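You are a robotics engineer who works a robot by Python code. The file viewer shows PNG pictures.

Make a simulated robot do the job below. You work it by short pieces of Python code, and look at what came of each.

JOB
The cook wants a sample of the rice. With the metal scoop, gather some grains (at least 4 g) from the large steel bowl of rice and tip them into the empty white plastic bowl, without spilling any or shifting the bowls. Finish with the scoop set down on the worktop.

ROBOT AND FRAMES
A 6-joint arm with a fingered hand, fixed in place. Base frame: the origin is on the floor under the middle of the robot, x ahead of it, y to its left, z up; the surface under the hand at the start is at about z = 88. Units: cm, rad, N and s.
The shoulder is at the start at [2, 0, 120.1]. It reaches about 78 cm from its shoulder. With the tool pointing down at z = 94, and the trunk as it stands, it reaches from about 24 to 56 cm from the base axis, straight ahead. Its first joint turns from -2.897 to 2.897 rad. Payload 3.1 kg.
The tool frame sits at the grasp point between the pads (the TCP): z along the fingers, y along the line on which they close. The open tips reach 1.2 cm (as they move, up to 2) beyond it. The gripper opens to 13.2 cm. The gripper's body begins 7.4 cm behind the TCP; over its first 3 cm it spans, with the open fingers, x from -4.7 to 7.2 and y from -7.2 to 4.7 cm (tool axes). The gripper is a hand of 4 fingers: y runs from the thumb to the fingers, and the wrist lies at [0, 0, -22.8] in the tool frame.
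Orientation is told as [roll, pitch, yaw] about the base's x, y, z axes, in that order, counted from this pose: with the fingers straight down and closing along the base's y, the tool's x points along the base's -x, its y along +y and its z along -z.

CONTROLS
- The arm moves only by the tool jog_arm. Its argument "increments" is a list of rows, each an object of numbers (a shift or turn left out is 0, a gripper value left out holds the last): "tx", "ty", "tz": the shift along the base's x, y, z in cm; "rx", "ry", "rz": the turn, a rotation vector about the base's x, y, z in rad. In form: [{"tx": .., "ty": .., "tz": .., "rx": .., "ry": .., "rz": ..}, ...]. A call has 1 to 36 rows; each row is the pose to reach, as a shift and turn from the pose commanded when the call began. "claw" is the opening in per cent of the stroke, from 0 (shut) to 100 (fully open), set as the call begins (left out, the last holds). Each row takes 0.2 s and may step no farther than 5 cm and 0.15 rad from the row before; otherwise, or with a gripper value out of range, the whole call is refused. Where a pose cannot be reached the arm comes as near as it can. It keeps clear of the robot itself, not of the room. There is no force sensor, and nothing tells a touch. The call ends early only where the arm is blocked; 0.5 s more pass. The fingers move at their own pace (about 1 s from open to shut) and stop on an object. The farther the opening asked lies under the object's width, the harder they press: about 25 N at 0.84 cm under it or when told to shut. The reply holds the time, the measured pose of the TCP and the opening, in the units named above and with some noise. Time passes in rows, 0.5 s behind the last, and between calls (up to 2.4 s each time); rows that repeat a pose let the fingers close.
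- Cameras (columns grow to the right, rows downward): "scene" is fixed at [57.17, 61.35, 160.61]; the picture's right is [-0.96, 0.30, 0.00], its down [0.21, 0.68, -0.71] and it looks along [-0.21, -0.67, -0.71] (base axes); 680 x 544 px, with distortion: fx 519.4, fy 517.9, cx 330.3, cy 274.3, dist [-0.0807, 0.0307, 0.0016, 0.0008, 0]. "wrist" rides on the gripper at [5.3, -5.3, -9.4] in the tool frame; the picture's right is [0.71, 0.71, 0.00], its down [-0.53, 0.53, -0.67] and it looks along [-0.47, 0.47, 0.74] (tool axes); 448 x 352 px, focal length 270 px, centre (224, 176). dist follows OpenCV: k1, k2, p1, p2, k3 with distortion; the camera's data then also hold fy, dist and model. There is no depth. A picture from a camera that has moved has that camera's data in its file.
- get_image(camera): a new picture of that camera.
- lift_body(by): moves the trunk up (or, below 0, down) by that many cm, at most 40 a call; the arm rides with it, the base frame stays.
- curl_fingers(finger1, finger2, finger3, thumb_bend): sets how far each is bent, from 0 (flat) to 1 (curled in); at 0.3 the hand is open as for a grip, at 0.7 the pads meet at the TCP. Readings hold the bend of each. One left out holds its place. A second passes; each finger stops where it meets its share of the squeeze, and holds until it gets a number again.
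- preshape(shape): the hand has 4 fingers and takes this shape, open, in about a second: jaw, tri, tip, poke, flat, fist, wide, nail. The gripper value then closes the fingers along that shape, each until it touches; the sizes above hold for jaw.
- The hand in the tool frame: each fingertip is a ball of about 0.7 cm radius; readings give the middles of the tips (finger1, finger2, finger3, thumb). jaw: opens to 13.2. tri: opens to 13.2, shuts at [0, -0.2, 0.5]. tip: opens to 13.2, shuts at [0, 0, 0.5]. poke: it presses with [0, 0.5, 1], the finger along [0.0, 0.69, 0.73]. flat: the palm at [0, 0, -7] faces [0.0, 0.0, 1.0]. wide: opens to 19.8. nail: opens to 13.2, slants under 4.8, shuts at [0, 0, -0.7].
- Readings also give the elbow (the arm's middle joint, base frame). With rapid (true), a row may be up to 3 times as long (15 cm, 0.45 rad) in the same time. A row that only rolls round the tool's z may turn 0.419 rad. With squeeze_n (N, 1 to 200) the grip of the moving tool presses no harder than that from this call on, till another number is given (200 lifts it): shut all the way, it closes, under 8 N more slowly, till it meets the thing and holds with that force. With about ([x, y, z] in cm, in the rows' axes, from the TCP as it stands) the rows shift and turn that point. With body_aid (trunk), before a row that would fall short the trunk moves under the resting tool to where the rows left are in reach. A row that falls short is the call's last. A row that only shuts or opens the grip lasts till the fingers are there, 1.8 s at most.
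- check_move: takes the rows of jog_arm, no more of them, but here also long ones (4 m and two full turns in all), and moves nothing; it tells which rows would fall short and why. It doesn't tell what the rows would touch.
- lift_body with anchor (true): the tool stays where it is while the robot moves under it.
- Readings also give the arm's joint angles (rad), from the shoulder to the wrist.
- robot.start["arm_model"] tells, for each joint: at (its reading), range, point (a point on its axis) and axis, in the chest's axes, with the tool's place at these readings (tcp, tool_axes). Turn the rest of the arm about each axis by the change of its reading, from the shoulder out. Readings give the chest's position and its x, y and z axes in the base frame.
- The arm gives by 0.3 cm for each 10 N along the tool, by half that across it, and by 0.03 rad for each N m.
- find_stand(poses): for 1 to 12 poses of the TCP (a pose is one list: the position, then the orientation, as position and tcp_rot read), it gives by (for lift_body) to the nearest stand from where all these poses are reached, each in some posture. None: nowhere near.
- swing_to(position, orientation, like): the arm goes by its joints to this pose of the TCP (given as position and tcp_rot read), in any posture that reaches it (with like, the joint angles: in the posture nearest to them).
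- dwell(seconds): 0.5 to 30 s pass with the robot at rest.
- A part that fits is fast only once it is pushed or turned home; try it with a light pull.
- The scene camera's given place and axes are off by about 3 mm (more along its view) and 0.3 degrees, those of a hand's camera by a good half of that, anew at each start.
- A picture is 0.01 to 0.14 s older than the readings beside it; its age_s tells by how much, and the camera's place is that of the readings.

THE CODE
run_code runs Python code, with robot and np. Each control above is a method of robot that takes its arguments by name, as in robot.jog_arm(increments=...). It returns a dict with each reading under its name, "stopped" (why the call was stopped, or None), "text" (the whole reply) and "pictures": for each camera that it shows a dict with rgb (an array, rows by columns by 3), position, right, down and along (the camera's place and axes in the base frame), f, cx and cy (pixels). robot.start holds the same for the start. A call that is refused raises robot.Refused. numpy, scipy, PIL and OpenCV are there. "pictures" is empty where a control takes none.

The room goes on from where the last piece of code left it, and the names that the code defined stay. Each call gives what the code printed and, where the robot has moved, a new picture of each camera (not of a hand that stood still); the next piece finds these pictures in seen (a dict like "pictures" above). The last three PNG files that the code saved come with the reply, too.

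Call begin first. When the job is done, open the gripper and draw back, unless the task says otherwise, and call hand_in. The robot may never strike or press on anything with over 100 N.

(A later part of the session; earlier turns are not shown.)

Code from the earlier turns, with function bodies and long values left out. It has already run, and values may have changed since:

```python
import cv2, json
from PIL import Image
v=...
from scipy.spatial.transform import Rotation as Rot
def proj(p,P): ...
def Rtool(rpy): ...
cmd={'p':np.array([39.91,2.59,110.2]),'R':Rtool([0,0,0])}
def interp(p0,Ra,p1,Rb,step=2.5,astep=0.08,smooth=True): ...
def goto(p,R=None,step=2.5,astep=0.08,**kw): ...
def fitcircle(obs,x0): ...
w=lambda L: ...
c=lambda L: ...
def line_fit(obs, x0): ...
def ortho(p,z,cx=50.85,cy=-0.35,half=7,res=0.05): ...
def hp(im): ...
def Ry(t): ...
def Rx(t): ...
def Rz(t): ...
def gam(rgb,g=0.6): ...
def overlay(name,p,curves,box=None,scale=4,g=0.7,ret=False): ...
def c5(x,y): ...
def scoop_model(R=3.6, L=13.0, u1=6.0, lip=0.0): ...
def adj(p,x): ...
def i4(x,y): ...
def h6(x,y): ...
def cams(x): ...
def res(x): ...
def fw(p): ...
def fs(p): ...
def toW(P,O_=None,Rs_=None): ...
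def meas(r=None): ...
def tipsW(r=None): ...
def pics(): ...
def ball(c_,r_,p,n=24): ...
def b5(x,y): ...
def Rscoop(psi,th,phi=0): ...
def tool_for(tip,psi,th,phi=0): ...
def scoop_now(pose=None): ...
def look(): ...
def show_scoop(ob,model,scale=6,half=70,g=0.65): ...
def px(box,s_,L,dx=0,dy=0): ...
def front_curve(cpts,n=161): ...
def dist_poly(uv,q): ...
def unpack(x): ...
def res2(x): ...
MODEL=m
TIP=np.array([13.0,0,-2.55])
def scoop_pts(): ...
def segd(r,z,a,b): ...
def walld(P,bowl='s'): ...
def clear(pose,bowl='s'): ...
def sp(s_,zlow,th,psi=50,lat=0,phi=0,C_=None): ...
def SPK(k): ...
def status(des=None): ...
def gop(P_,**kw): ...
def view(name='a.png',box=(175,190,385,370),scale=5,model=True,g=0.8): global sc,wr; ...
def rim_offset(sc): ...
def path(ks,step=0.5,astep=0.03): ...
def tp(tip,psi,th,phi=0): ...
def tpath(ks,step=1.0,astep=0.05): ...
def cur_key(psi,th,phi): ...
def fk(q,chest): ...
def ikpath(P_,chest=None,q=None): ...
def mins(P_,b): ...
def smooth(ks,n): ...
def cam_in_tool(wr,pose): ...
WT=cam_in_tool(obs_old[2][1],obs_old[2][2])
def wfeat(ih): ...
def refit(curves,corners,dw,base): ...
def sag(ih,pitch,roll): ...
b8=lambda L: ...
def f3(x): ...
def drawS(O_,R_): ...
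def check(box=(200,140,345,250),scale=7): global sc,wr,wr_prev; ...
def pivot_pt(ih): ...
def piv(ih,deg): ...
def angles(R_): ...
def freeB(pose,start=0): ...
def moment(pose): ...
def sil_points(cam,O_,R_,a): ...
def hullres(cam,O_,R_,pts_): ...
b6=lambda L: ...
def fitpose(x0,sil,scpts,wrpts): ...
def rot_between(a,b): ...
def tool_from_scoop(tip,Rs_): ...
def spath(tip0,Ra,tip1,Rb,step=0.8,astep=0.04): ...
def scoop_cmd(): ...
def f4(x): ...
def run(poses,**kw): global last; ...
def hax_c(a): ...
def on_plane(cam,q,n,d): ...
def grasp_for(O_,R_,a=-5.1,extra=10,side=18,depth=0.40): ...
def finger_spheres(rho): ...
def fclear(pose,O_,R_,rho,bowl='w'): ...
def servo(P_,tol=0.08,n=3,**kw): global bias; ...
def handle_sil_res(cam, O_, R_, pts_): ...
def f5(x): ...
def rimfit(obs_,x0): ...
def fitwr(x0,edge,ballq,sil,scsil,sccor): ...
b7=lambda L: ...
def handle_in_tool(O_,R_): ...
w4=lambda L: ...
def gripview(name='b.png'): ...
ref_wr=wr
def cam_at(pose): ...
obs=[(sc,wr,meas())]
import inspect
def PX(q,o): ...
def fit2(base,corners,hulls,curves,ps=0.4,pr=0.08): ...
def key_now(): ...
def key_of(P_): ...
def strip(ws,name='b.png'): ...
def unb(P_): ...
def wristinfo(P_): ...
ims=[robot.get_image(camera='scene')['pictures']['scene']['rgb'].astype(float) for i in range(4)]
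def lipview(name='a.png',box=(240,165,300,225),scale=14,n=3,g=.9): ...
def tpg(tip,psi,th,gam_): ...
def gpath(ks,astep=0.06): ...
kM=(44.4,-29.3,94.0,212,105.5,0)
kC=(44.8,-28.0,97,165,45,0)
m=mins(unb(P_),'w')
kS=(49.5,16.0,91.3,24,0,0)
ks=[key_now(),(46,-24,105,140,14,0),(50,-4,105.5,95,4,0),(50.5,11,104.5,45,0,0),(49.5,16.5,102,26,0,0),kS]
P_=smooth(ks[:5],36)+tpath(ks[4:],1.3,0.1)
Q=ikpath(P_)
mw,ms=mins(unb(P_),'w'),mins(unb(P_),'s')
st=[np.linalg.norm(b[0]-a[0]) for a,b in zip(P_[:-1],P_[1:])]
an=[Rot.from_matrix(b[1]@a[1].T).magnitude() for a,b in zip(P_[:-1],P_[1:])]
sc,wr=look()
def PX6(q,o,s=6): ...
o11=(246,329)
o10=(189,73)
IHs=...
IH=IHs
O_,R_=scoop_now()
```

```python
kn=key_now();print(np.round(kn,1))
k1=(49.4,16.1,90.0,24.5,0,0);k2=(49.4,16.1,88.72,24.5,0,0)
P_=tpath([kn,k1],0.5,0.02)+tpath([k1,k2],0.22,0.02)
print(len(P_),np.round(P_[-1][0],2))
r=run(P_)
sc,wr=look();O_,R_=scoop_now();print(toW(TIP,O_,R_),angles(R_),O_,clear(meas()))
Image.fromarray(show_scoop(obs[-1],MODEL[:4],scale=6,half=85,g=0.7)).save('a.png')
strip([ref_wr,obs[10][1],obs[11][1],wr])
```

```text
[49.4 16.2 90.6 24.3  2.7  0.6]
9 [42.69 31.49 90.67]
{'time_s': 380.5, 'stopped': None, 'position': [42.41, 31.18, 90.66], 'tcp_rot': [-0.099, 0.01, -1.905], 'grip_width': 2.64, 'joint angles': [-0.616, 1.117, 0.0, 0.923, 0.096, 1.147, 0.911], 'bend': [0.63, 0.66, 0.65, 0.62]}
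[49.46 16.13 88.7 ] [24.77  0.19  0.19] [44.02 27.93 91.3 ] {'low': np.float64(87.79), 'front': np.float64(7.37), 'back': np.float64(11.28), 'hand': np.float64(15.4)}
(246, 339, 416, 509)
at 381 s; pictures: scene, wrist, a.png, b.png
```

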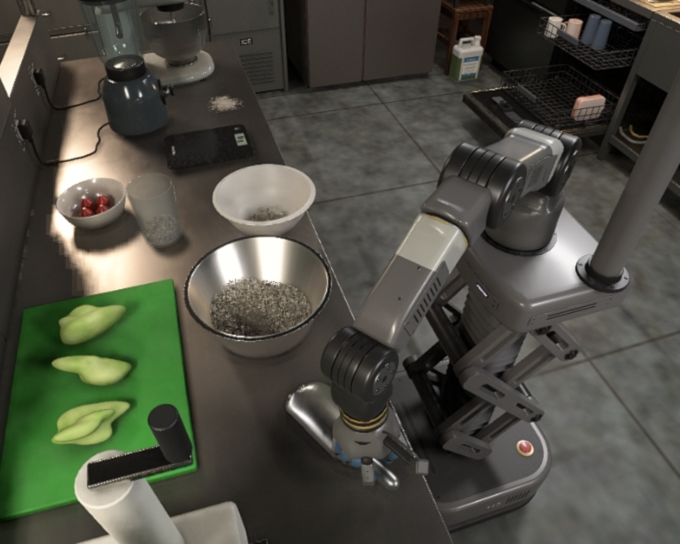

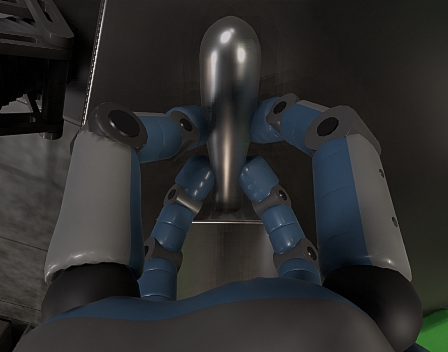

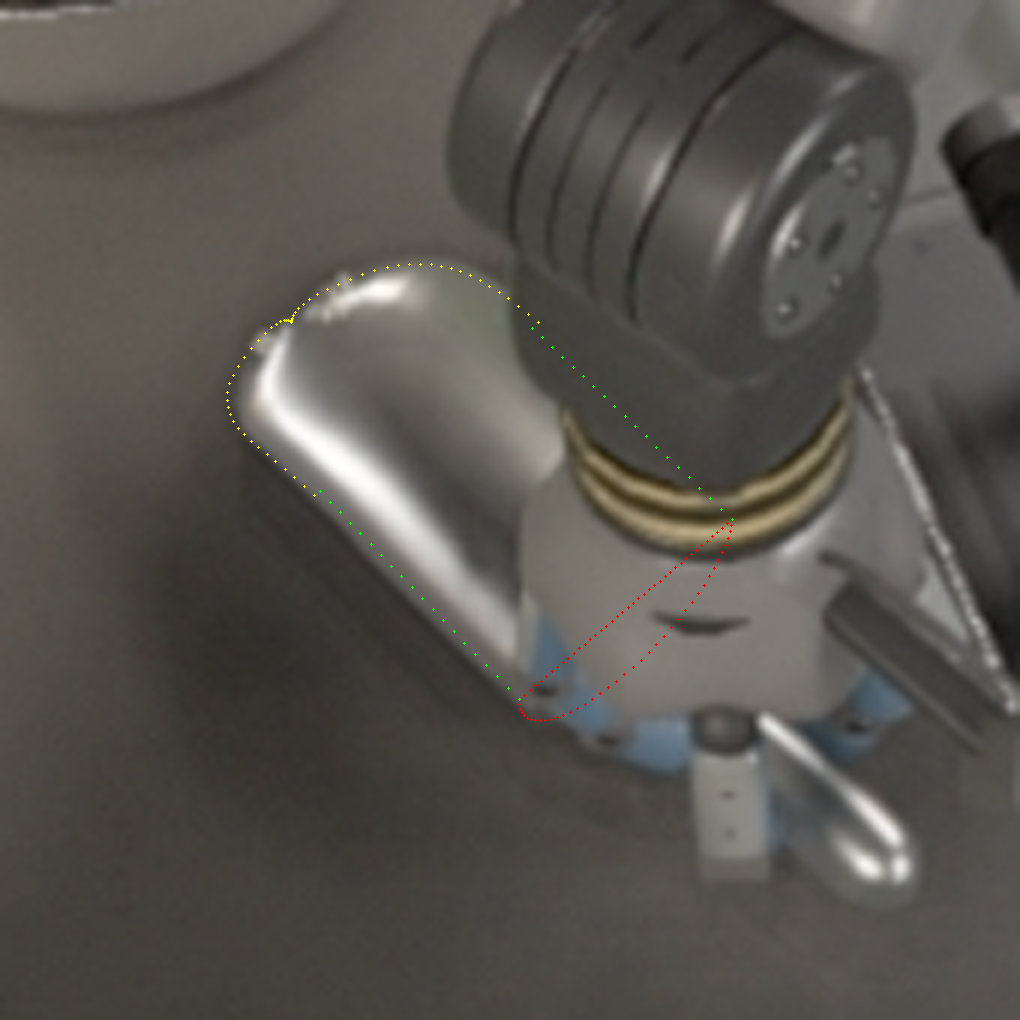

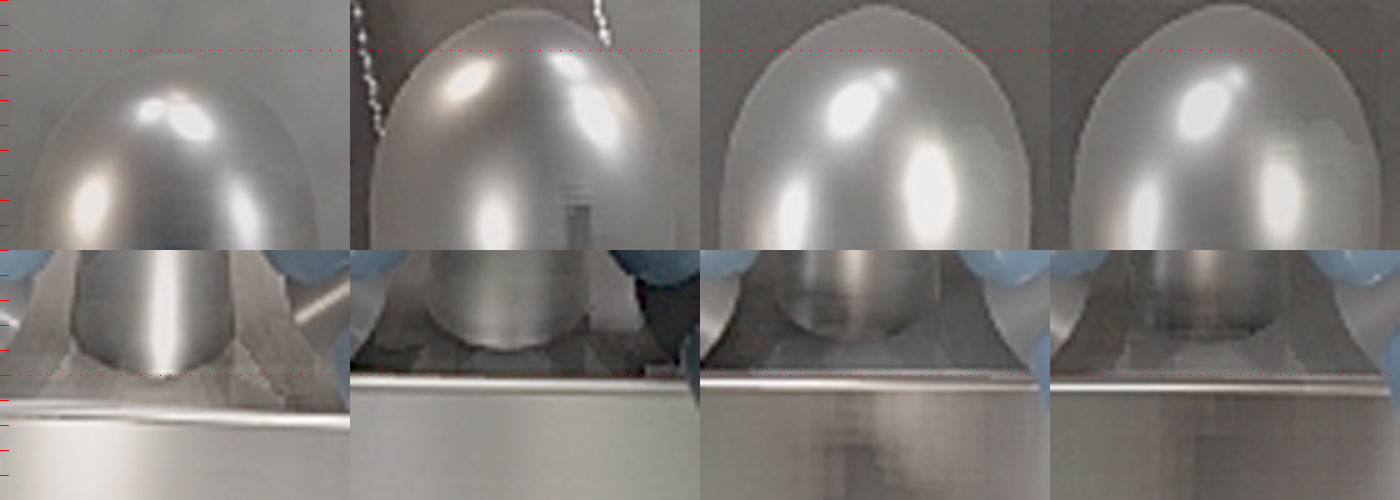

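```python
r=goto(cmd['p']+[0,0,-0.15],step=0.1)
r=run([(cmd['p'],cmd['R'])]*3,claw=30)
print(r['fingertips'])
sc,wr=look()
Image.fromarray(show_scoop(obs[-1],MODEL[:4],scale=6,half=85,g=0.7)).save('a.png')
gripview('b.png')
```

```text
{'time_s': 381.4, 'stopped': None, 'position': [42.32, 31.25, 90.6], 'tcp_rot': [-0.097, 0.009, -1.907], 'grip_width': 2.64, 'joint angles': [-0.618, 1.126, 0.0, 0.913, 0.093, 1.15, 0.913], 'bend': [0.63, 0.66, 0.66, 0.62]}
{'time_s': 382.9, 'stopped': None, 'position': [42.44, 31.12, 90.33], 'tcp_rot': [-0.097, 0.01, -1.905], 'grip_width': 4.1, 'joint angles': [-0.618, 1.127, 0.0, 0.916, 0.094, 1.143, 0.911], 'bend': [0.58, 0.58, 0.58, 0.58]}
[[2.69, 0.0, 0.46], [-0.05, 2.66, 0.58], [-2.75, 0.03, 0.52], [0.04, -2.7, 0.5]]
(246, 340, 416, 510)
at 383 s; pictures: scene, wrist, a.png, b.png
```

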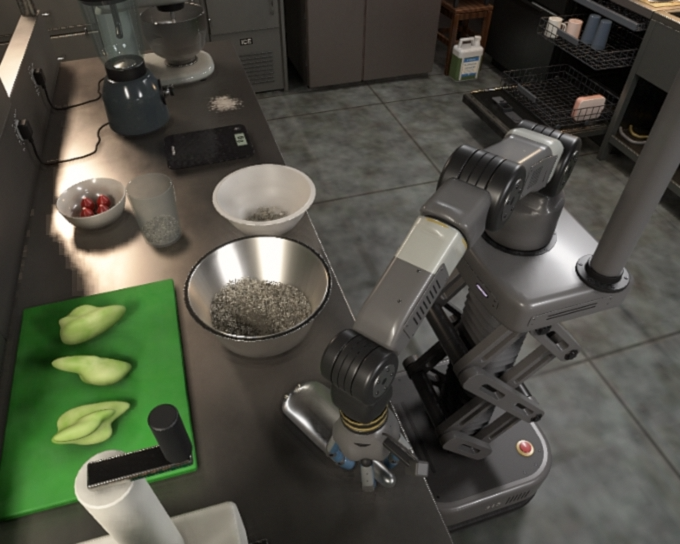

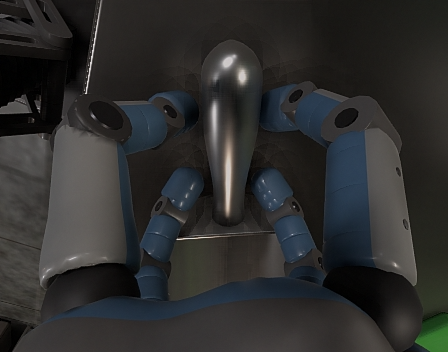

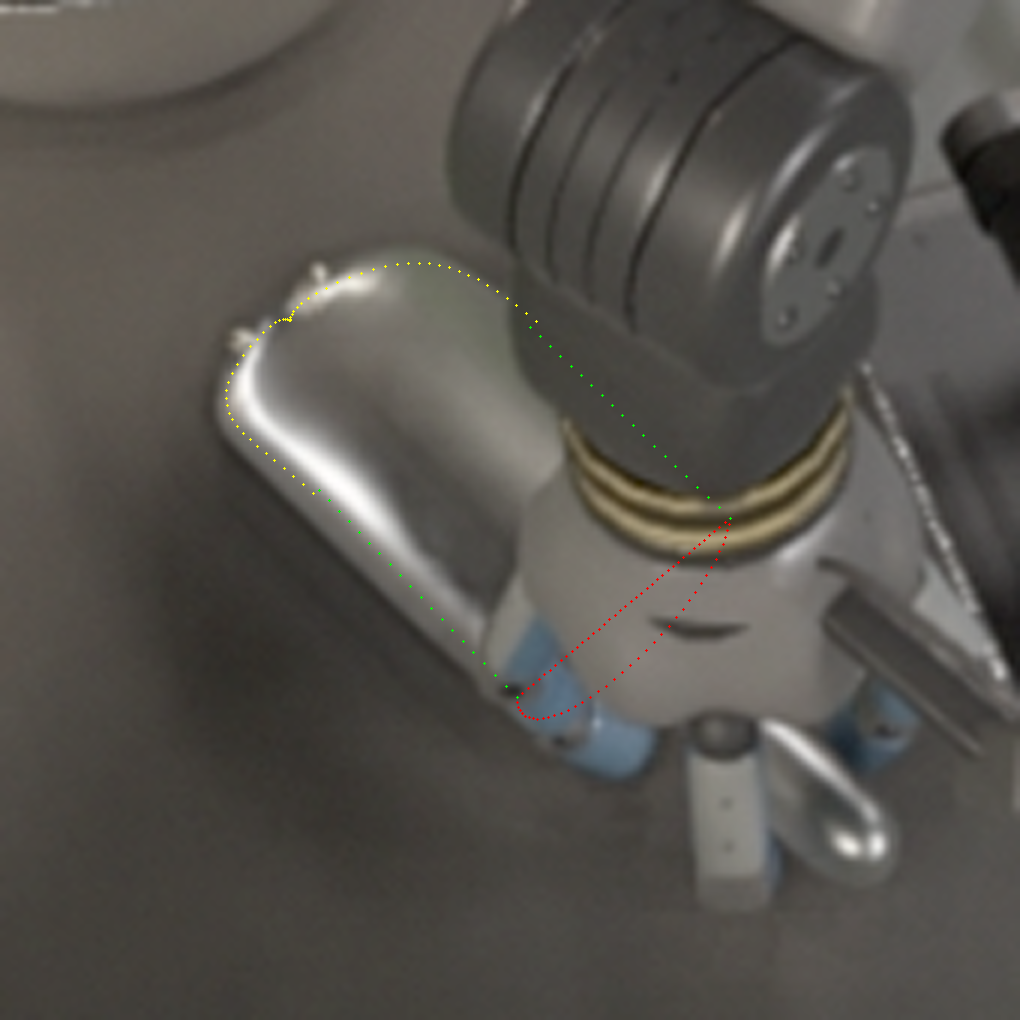

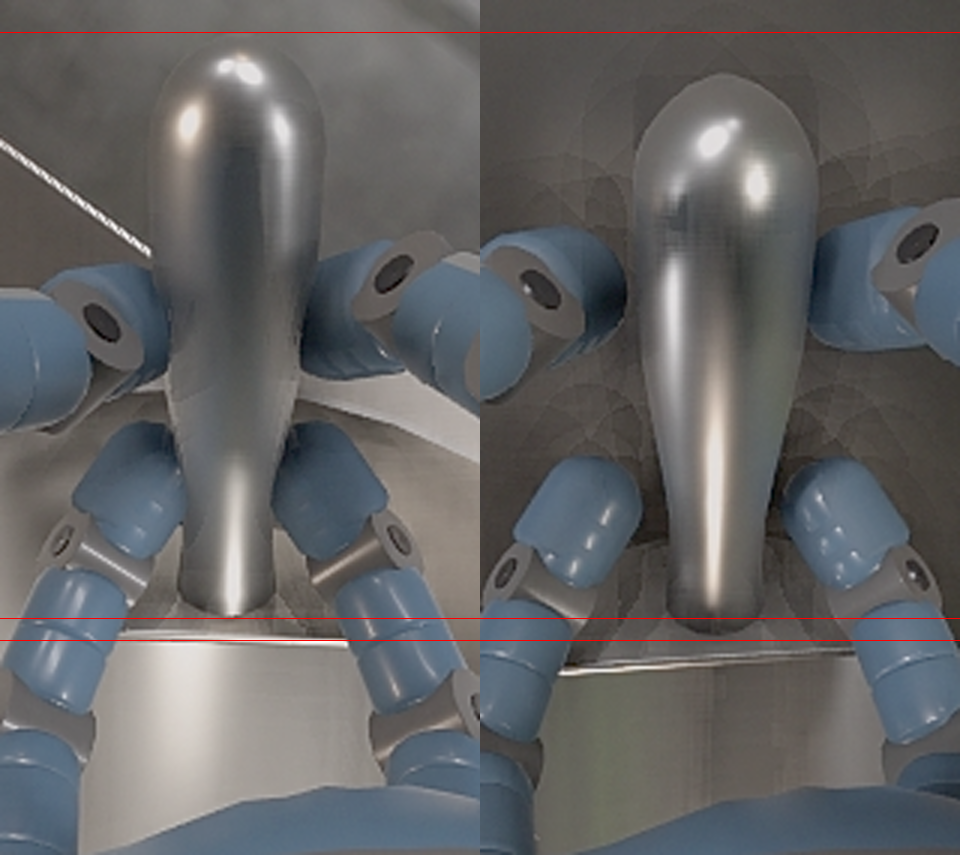

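```python
hd=Rz(np.radians(24.5))@np.array([0,-1,0.])
r=goto(cmd['p']-hd*0.35+[0,0,0.15],step=0.2)
p1=cmd['p']-hd*0.55
r=run([(p1,cmd['R'])]*3,claw=45)
print(r['fingertips'])
sc,wr=pics();gripview('b.png')
r=goto(cmd['p']-hd*0.4+[0,0,3.5],step=0.6)
r=goto(cmd['p']+[-2.5,-1,8],step=1.6)
sc,wr=pics()
overlay('a.png',sc,[],(246,340,416,510),6,0.7)
```

```text
{'time_s': 384.0, 'stopped': None, 'position': [42.33, 31.66, 90.55], 'tcp_rot': [-0.097, 0.01, -1.905], 'grip_width': 4.11, 'joint angles': [-0.623, 1.131, 0.0, 0.904, 0.094, 1.152, 0.918], 'bend': [0.58, 0.58, 0.58, 0.58]}
{'time_s': 384.6, 'stopped': None, 'position': [42.1, 32.11, 90.48], 'tcp_rot': [-0.097, 0.01, -1.905], 'grip_width': 5.95, 'joint angles': [-0.635, 1.134, 0.0, 0.897, 0.096, 1.157, 0.929], 'bend': [0.52, 0.53, 0.52, 0.52]}
[[3.52, -0.01, 0.54], [-0.08, 3.63, 0.49], [-3.59, -0.02, 0.51], [0.0, -3.54, 0.49]]
{'time_s': 386.7, 'stopped': None, 'position': [41.83, 32.38, 94.03], 'tcp_rot': [-0.099, 0.01, -1.905], 'grip_width': 6.01, 'joint angles': [-0.644, 1.072, 0.0, 0.883, 0.093, 1.23, 0.946], 'bend': [0.52, 0.52, 0.52, 0.52]}
{'time_s': 388.8, 'stopped': None, 'position': [39.33, 31.46, 101.95], 'tcp_rot': [-0.095, 0.014, -1.905], 'grip_width': 6.01, 'joint angles': [-0.656, 0.836, 0.0, 1.038, 0.091, 1.309, 0.965], 'bend': [0.52, 0.52, 0.52, 0.52]}
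at 389 s; pictures: scene, wrist, b.png, a.png
```

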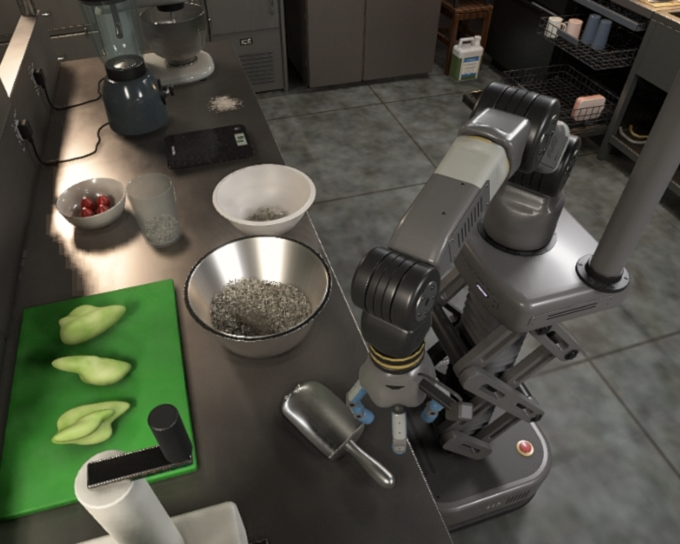

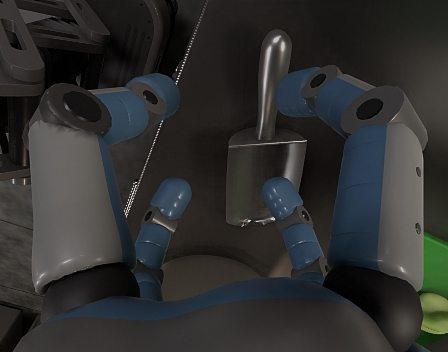

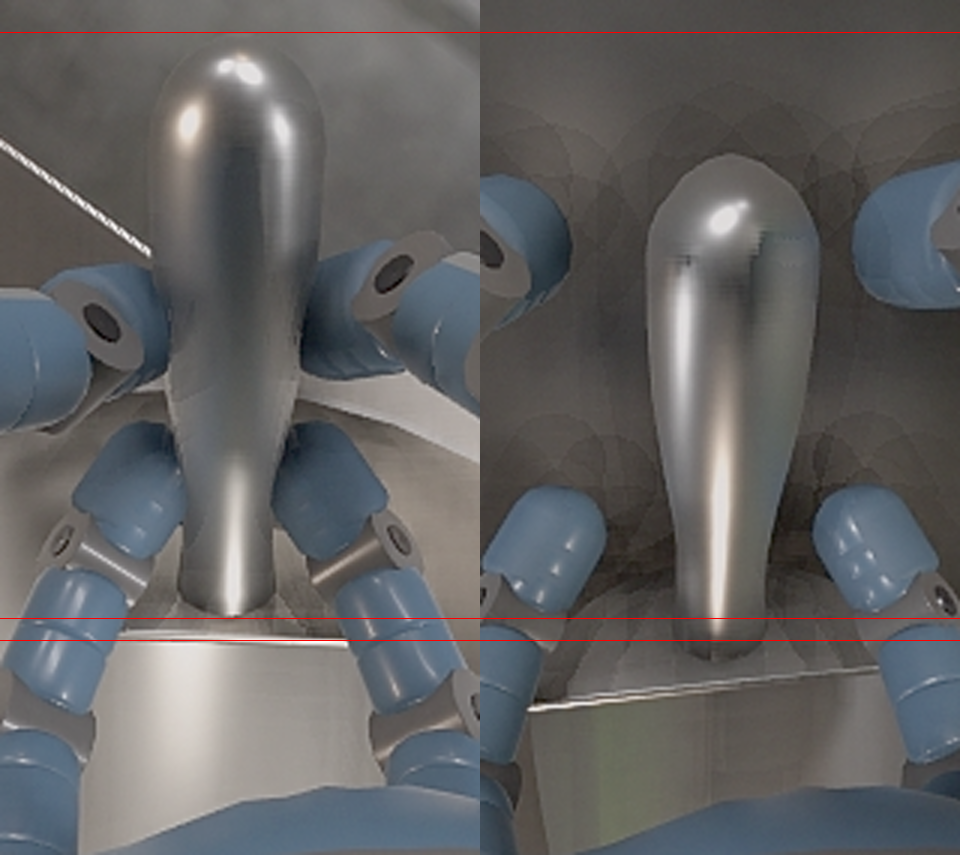

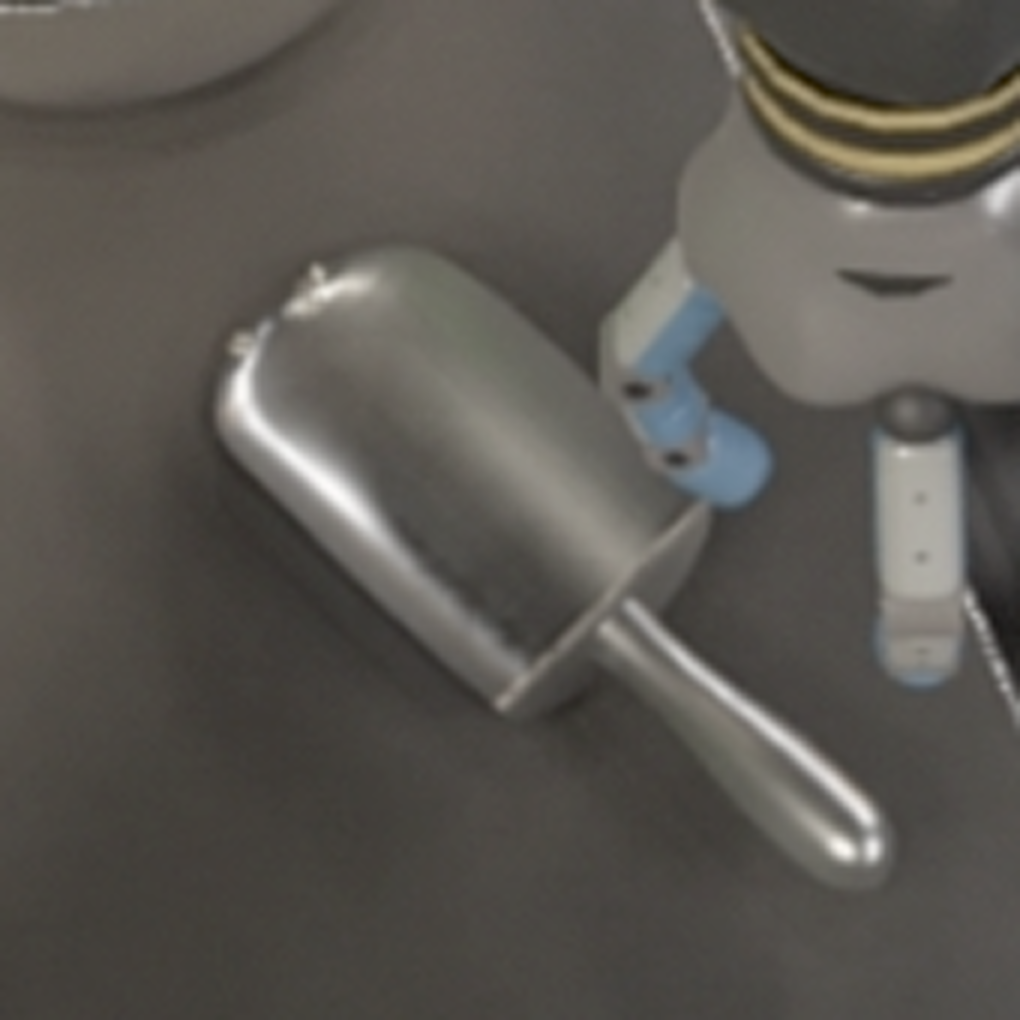

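```python
sc_set=sc
r=goto(cmd['p']+[-2,-2,8],step=2)
r=run([(cmd['p'],cmd['R'])]*3,claw=100)
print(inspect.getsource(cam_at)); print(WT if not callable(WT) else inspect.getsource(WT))
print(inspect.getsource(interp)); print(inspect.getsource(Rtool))
sc,wr=pics()
Image.fromarray(cv2.resize(gam(wr['rgb'],.6),None,fx=2.5,fy=2.5,interpolation=cv2.INTER_CUBIC)).save('a.png')
```

```text
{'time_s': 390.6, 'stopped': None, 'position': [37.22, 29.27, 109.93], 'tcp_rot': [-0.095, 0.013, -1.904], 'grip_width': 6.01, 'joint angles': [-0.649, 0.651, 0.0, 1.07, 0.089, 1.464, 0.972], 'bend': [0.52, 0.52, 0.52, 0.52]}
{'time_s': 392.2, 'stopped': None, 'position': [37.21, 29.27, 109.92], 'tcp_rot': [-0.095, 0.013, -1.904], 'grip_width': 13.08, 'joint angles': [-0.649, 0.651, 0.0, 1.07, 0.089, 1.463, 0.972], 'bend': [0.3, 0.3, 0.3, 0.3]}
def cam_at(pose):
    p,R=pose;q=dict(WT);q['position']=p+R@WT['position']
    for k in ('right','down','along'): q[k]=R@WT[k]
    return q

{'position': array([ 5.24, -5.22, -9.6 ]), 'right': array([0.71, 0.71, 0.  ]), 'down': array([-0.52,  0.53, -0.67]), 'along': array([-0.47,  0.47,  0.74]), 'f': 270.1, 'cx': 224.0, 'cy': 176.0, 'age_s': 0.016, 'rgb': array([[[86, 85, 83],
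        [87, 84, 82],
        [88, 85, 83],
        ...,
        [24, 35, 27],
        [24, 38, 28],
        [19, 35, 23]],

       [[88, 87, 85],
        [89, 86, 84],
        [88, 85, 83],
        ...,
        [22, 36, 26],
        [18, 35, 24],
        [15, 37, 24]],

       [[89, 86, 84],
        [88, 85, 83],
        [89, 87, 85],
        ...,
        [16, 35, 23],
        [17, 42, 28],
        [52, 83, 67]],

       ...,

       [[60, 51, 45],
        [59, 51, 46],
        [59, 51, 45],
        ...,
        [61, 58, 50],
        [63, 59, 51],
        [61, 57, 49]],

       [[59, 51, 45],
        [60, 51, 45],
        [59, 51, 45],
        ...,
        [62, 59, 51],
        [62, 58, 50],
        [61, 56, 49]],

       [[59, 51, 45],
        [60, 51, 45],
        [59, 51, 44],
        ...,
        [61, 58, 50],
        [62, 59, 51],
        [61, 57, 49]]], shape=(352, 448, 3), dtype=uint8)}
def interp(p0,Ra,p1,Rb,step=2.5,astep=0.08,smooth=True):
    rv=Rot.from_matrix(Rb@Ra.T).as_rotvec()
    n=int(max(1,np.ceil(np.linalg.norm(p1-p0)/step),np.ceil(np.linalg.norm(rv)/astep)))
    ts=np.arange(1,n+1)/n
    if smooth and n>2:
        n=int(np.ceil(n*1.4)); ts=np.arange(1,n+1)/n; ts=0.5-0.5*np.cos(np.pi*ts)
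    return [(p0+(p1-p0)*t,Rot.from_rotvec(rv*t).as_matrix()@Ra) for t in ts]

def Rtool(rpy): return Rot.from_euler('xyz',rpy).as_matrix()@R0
at 392 s; pictures: scene, wrist, a.png
```

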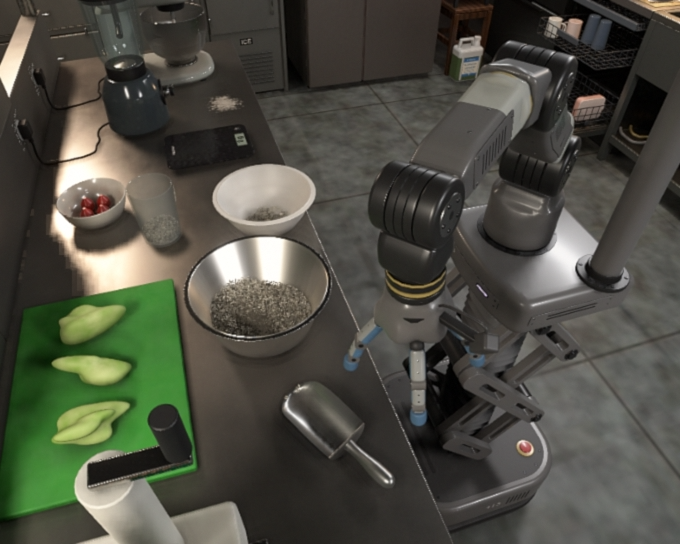

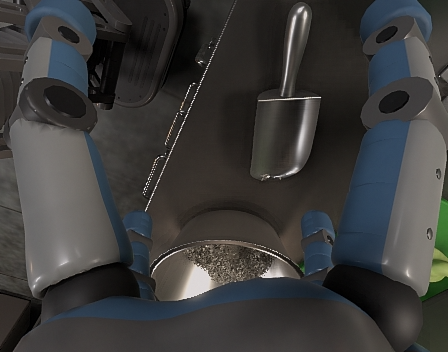

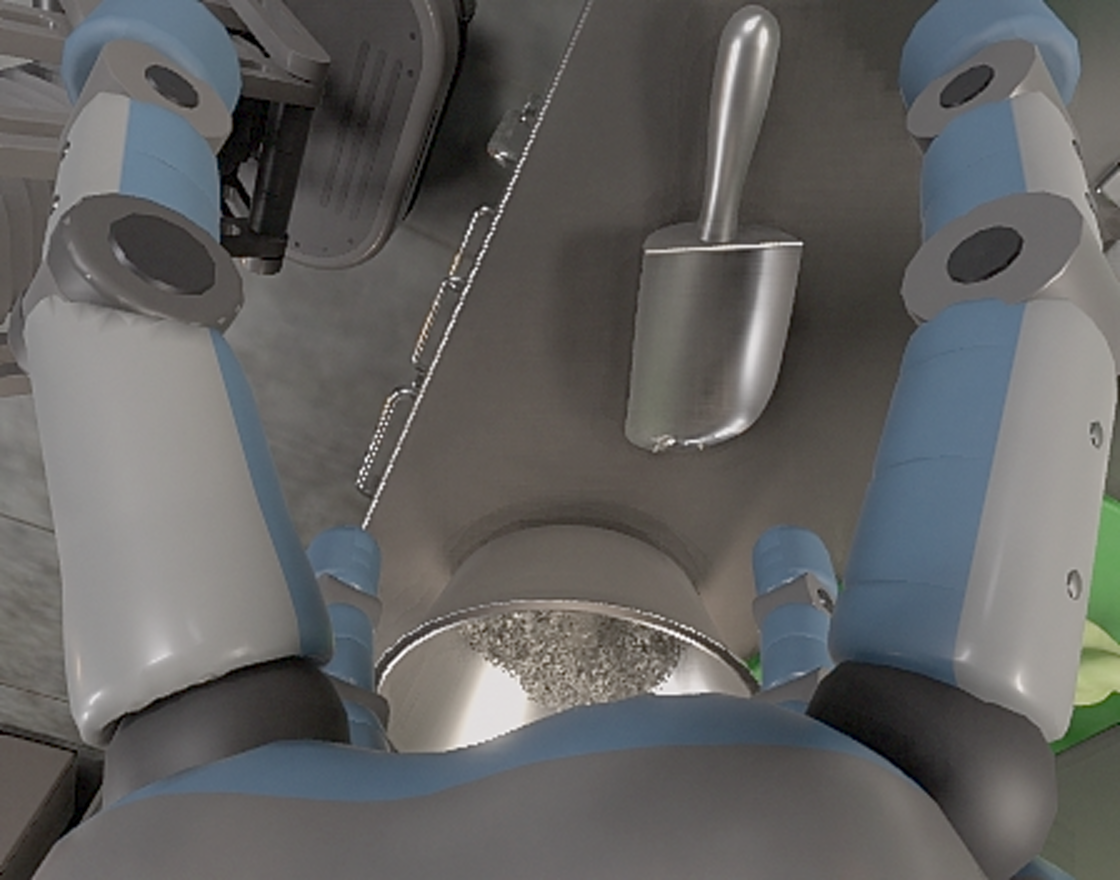

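```python
def campose(c,psi,tilt):
    # psi: heading of view like the scoop's (0 = -y); tilt: tool pitched forward
    Rb=Rtool([0,0,-3*np.pi/4])
    R=Rz(np.radians(psi))@Rx(np.radians(tilt))@Rb
    return np.array(c,float)-R@WT['position'],R
def lowtip(P_): return min((p+R@np.array(v))[2]-0.8 for p,R in P_ for v in ([7.3,0,.5],[0,7.3,.5],[-7.3,0,.5],[0,-7.3,.5]))
A=campose((46,-6,120),0,22);print(np.round(A[0],1),np.round(A[1]@WT['along'],2))
P_=interp(cmd['p'],cmd['R'],*A,3,0.08);Q=ikpath(P_);print(len(P_),lowtip(P_),np.round(Q.min(0),2),np.round(Q.max(0),2))
assert lowtip(P_)>101.5 and Q[:,2].min()>0.45 and Q[:,4].max()<1.95 and Q[:,6].max()<0.05
r=run(P_)
sc,wr=pics()
Image.fromarray(cv2.resize(gam(wr['rgb'],.6),None,fx=2.5,fy=2.5,interpolation=cv2.INTER_CUBIC)).save('a.png')
```

```text
[ 46.   -9.3 108.3] [ 0.   -0.34 -0.94]
20 105.13358650834837 [-0.65  0.45  1.02  0.09  1.28  0.35  0.  ] [0.39 0.71 1.45 0.35 1.5  0.98 0.  ]
{'time_s': 396.7, 'stopped': None, 'position': [45.57, -9.46, 108.16], 'tcp_rot': [-0.281, 0.27, -2.389], 'grip_width': 13.08, 'joint angles': [0.396, 0.691, 0.0, 1.127, 0.358, 1.485, 0.323], 'bend': [0.3, 0.3, 0.3, 0.3]}
at 397 s; pictures: scene, wrist, a.png
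```

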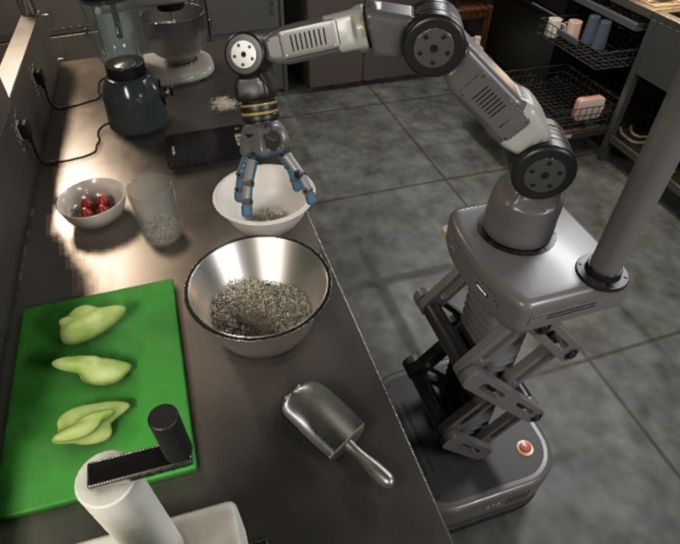

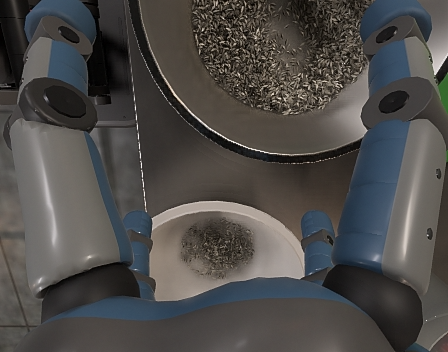

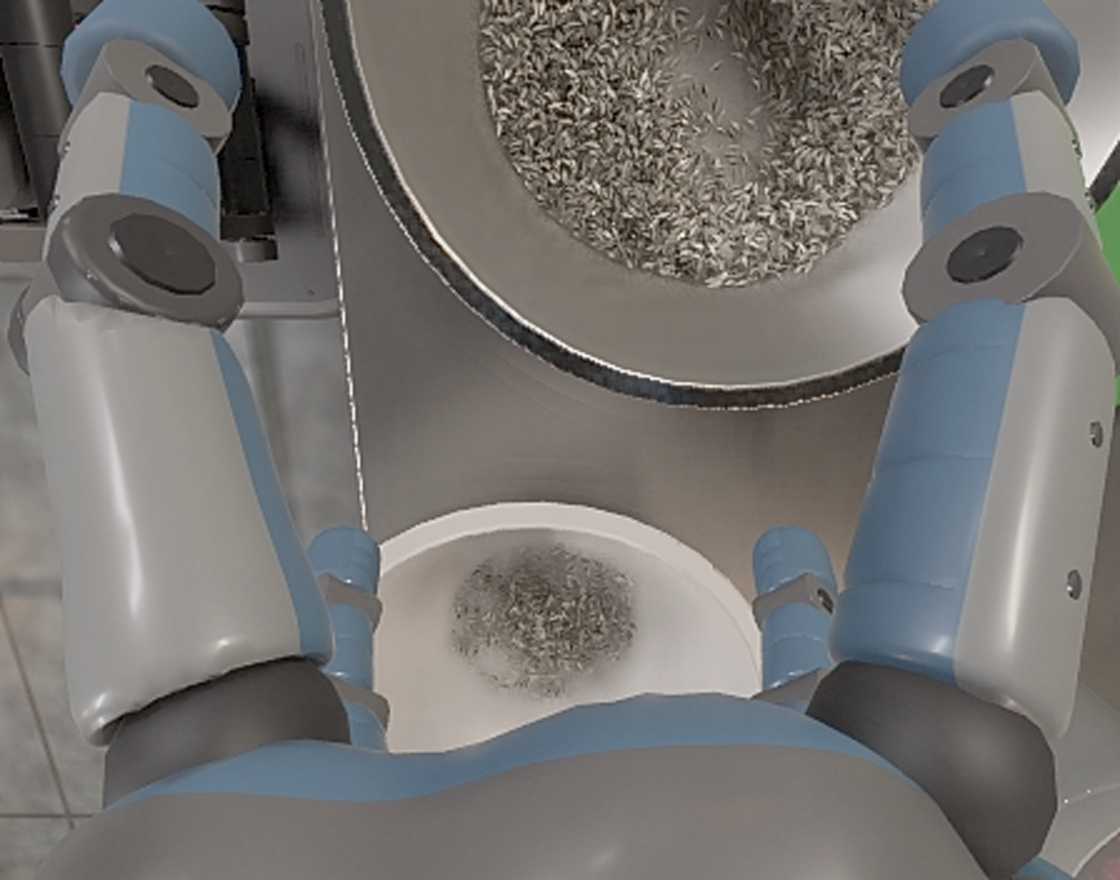

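```python
A=campose((44.5,-24,116.5),0,22);print(np.round(A[0],1))
P_=interp(cmd['p'],cmd['R'],*A,2.5,0.08);Q=ikpath(P_);print(len(P_),lowtip(P_),np.round(Q.min(0),2),np.round(Q.max(0),2))
assert lowtip(P_)>100.5 and Q[:,2].min()>0.45 and Q[:,4].max()<1.95 and Q[:,6].max()<0.05
r=run(P_)
sc,wr=pics();wr_white=wr
Image.fromarray(cv2.resize(gam(wr['rgb'],.6),None,fx=2.5,fy=2.5,interpolation=cv2.INTER_CUBIC)).save('a.png')
u,v=proj(wr,np.array([[44.3,-28.5,88.6]]))[0].astype(int);print(u,v)
ims=np.mean([robot.get_image(camera='wrist')['pictures']['wrist']['rgb'].astype(float) for i in range(4)],0).astype(np.uint8)
Image.fromarray(cv2.resize(gam(ims[v-65:v+65,u-65:u+65],.8),None,fx=8,fy=8,interpolation=cv2.INTER_CUBIC)).save('b.png')
```

```text
[ 44.5 -27.3 104.8]
12 101.63358650834837 [0.39 0.71 0.25 0.31 1.49 0.15 0.  ] [0.7  1.23 1.1  0.35 1.89 0.34 1.33]
Traceback (most recent call last):
  File "code105", line 3, in <module>
    assert lowtip(P_)>100.5 and Q[:,2].min()>0.45 and Q[:,4].max()<1.95 and Q[:,6].max()<0.05
           ^^^^^^^^^^^^^^^^^^^^^^^^^^^^^^^^^^^^^^^^^^^^^^^^^^^^^^^^^^^^^^^^^^^^^^^^^^^^^^^^^^
AssertionError
at 397 s; pictures: none, as the robot has not moved
```

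```python
A=campose((47.5,-25.5,116.5),-60,22);print(np.round(A[0],1))
P_=interp(cmd['p'],cmd['R'],*A,2.5,0.08);Q=ikpath(P_);print(len(P_),lowtip(P_),np.round(Q.min(0),2),np.round(Q.max(0),2))
assert lowtip(P_)>100.5 and Q[:,2].min()>0.45 and Q[:,4].max()<1.95 and Q[:,6].max()<0.05
r=run(P_)
sc,wr=pics();wr_white=wr
Image.fromarray(cv2.resize(gam(wr['rgb'],.6),None,fx=2.5,fy=2.5,interpolation=cv2.INTER_CUBIC)).save('a.png')
u,v=proj(wr,np.array([[44.3,-28.5,88.6]]))[0].astype(int);print(u,v)
ims=np.mean([robot.get_image(camera='wrist')['pictures']['wrist']['rgb'].astype(float) for i in range(4)],0).astype(np.uint8)
Image.fromarray(cv2.resize(gam(ims[v-65:v+65,u-65:u+65],.8),None,fx=8,fy=8,interpolation=cv2.INTER_CUBIC)).save('b.png')
```

```text
[ 44.7 -27.1 104.8]
20 101.63358650834837 [0.38 0.68 1.1  0.36 1.12 0.35 0.  ] [0.73 0.72 1.22 0.41 1.49 0.95 0.  ]
{'time_s': 401.8, 'stopped': None, 'position': [44.38, -27.31, 104.73], 'tcp_rot': [-0.281, 0.267, 2.843], 'grip_width': 13.08, 'joint angles': [0.738, 0.717, 0.0, 1.21, 0.407, 1.127, 0.932], 'bend': [0.3, 0.3, 0.3, 0.3]}
234 117
at 402 s; pictures: scene, wrist, a.png, b.png
```

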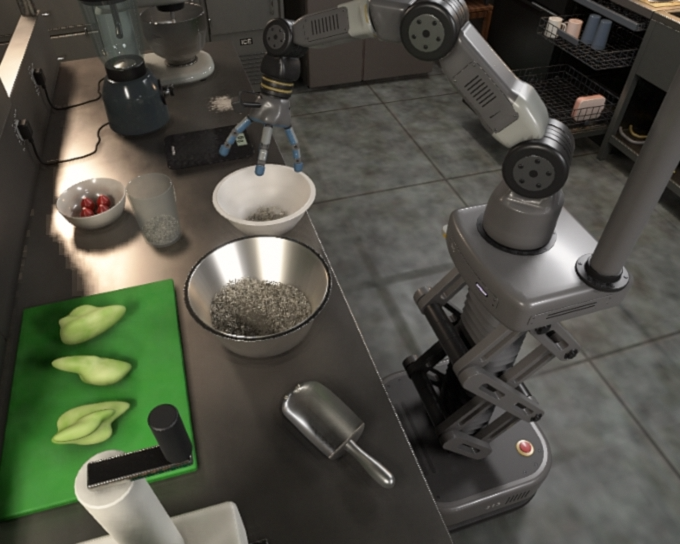

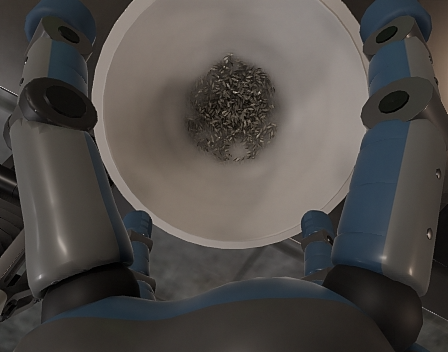

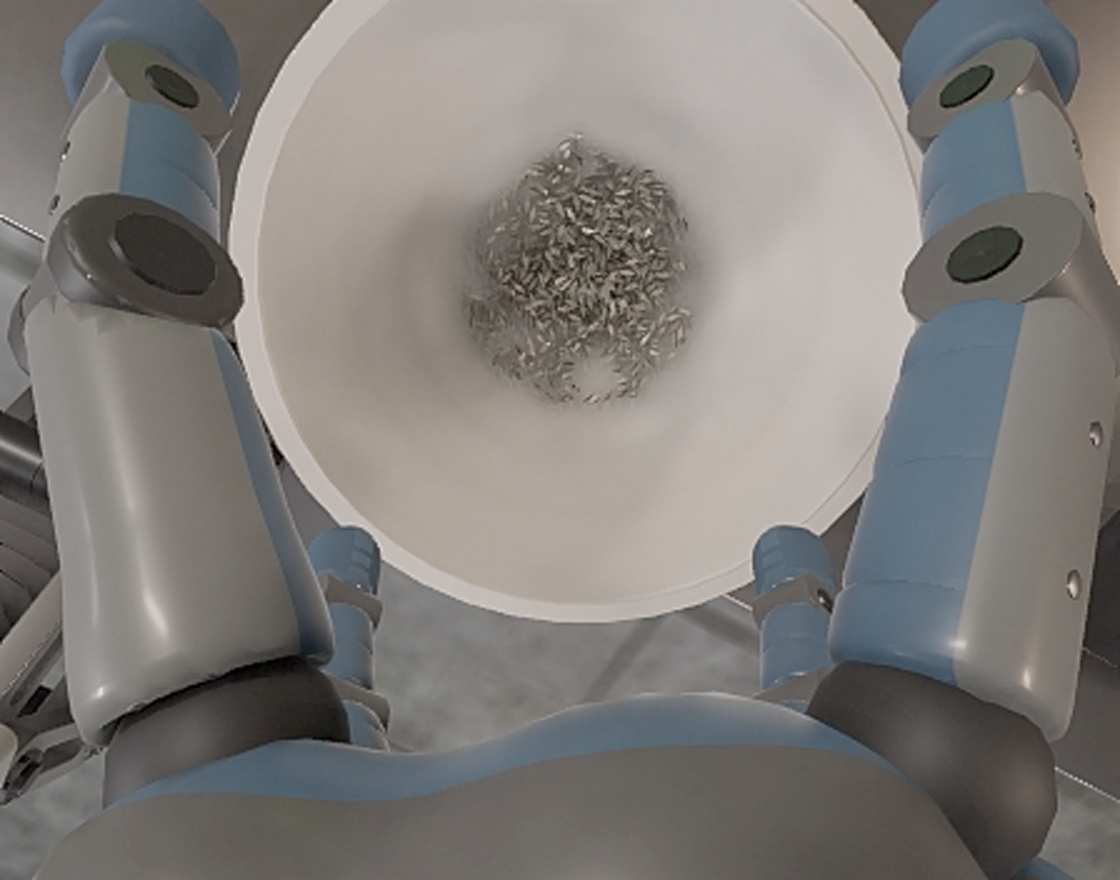

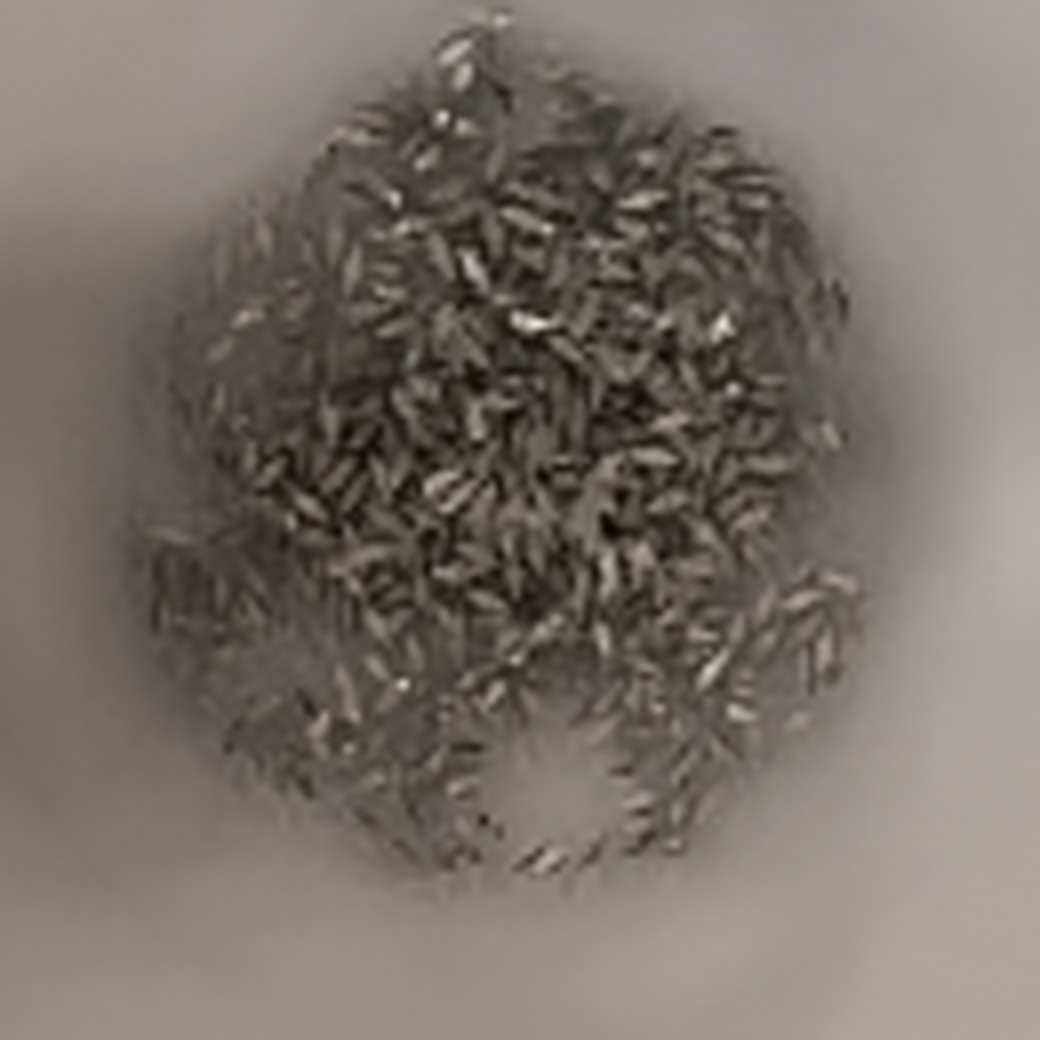

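```python
out=[]
for c,psi in (((47,-41,121),-80),((56,-22,123),-75)):
    A=campose(c,psi,25)
    P_=interp(cmd['p'],cmd['R'],*A,2.5,0.08);Q=ikpath(P_);print(np.round(A[0],1),len(P_),lowtip(P_),np.round(Q.min(0),2),np.round(Q.max(0),2))
    assert lowtip(P_)>100.5 and Q[:,2].min()>0.45 and Q[:,4].max()<1.95 and Q[:,6].max()<0.05
    r=run(P_);sc,wr=pics();out.append(wr)
    Image.fromarray(cv2.resize(gam(wr['rgb'],.55),None,fx=2.5,fy=2.5,interpolation=cv2.INTER_CUBIC)).save('w%d.png'%len(out))
```

```text
[ 44.4 -41.4 109.2] 9 101.75603676755804 [0.73 0.73 0.25 0.38 1.13 0.96 0.  ] [0.92 1.16 1.19 0.4  1.52 1.29 1.03]
Traceback (most recent call last):
  File "code107", line 5, in <module>
    assert lowtip(P_)>100.5 and Q[:,2].min()>0.45 and Q[:,4].max()<1.95 and Q[:,6].max()<0.05
           ^^^^^^^^^^^^^^^^^^^^^^^^^^^^^^^^^^^^^^^^^^^^^^^^^^^^^^^^^^^^^^^^^^^^^^^^^^^^^^^^^^
AssertionError
at 402 s; pictures: none, as the robot has not moved
```

```python
out=[]
for c,psi,tl in (((42,-39.5,120),-90,28),((55,-21,122),-85,28)):
    A=campose(c,psi,tl)
    P_=interp(cmd['p'],cmd['R'],*A,2.5,0.08);Q=ikpath(P_);print(np.round(A[0],1),len(P_),lowtip(P_),np.round(Q.min(0),2),np.round(Q.max(0),2))
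    if not(lowtip(P_)>100.5 and Q[:,2].min()>0.45 and Q[:,4].max()<1.95 and Q[:,6].max()<0.05): print('skipped');continue
    r=run(P_);sc,wr=pics();out.append(wr)
    Image.fromarray(cv2.resize(gam(wr['rgb'],.55),None,fx=2.5,fy=2.5,interpolation=cv2.INTER_CUBIC)).save('w%d.png'%len(out))
```

```text
[ 40.  -39.5 108.1] 10 101.69754276171503 [0.73 0.71 1.1  0.41 1.06 0.95 0.  ] [0.96 0.73 1.21 0.46 1.12 1.22 0.  ]
{'time_s': 404.1, 'stopped': None, 'position': [39.54, -39.82, 107.8], 'tcp_rot': [-0.36, 0.342, 2.298], 'grip_width': 13.08, 'joint angles': [0.981, 0.738, 0.0, 1.093, 0.464, 1.07, 1.194], 'bend': [0.3, 0.3, 0.3, 0.3]}
[ 53.  -21.2 110.1] 14 104.41368231755092 [0.5  0.62 1.1  0.33 0.92 1.22 0.  ] [0.96 0.74 1.25 0.45 1.06 1.62 0.  ]
{'time_s': 407.2, 'stopped': None, 'position': [52.79, -21.26, 110.01], 'tcp_rot': [-0.357, 0.342, 2.375], 'grip_width': 13.08, 'joint angles': [0.508, 0.621, 0.0, 1.218, 0.335, 0.911, 1.609], 'bend': [0.3, 0.3, 0.3, 0.3]}
at 407 s; pictures: scene, wrist, w1.png, w2.png
```

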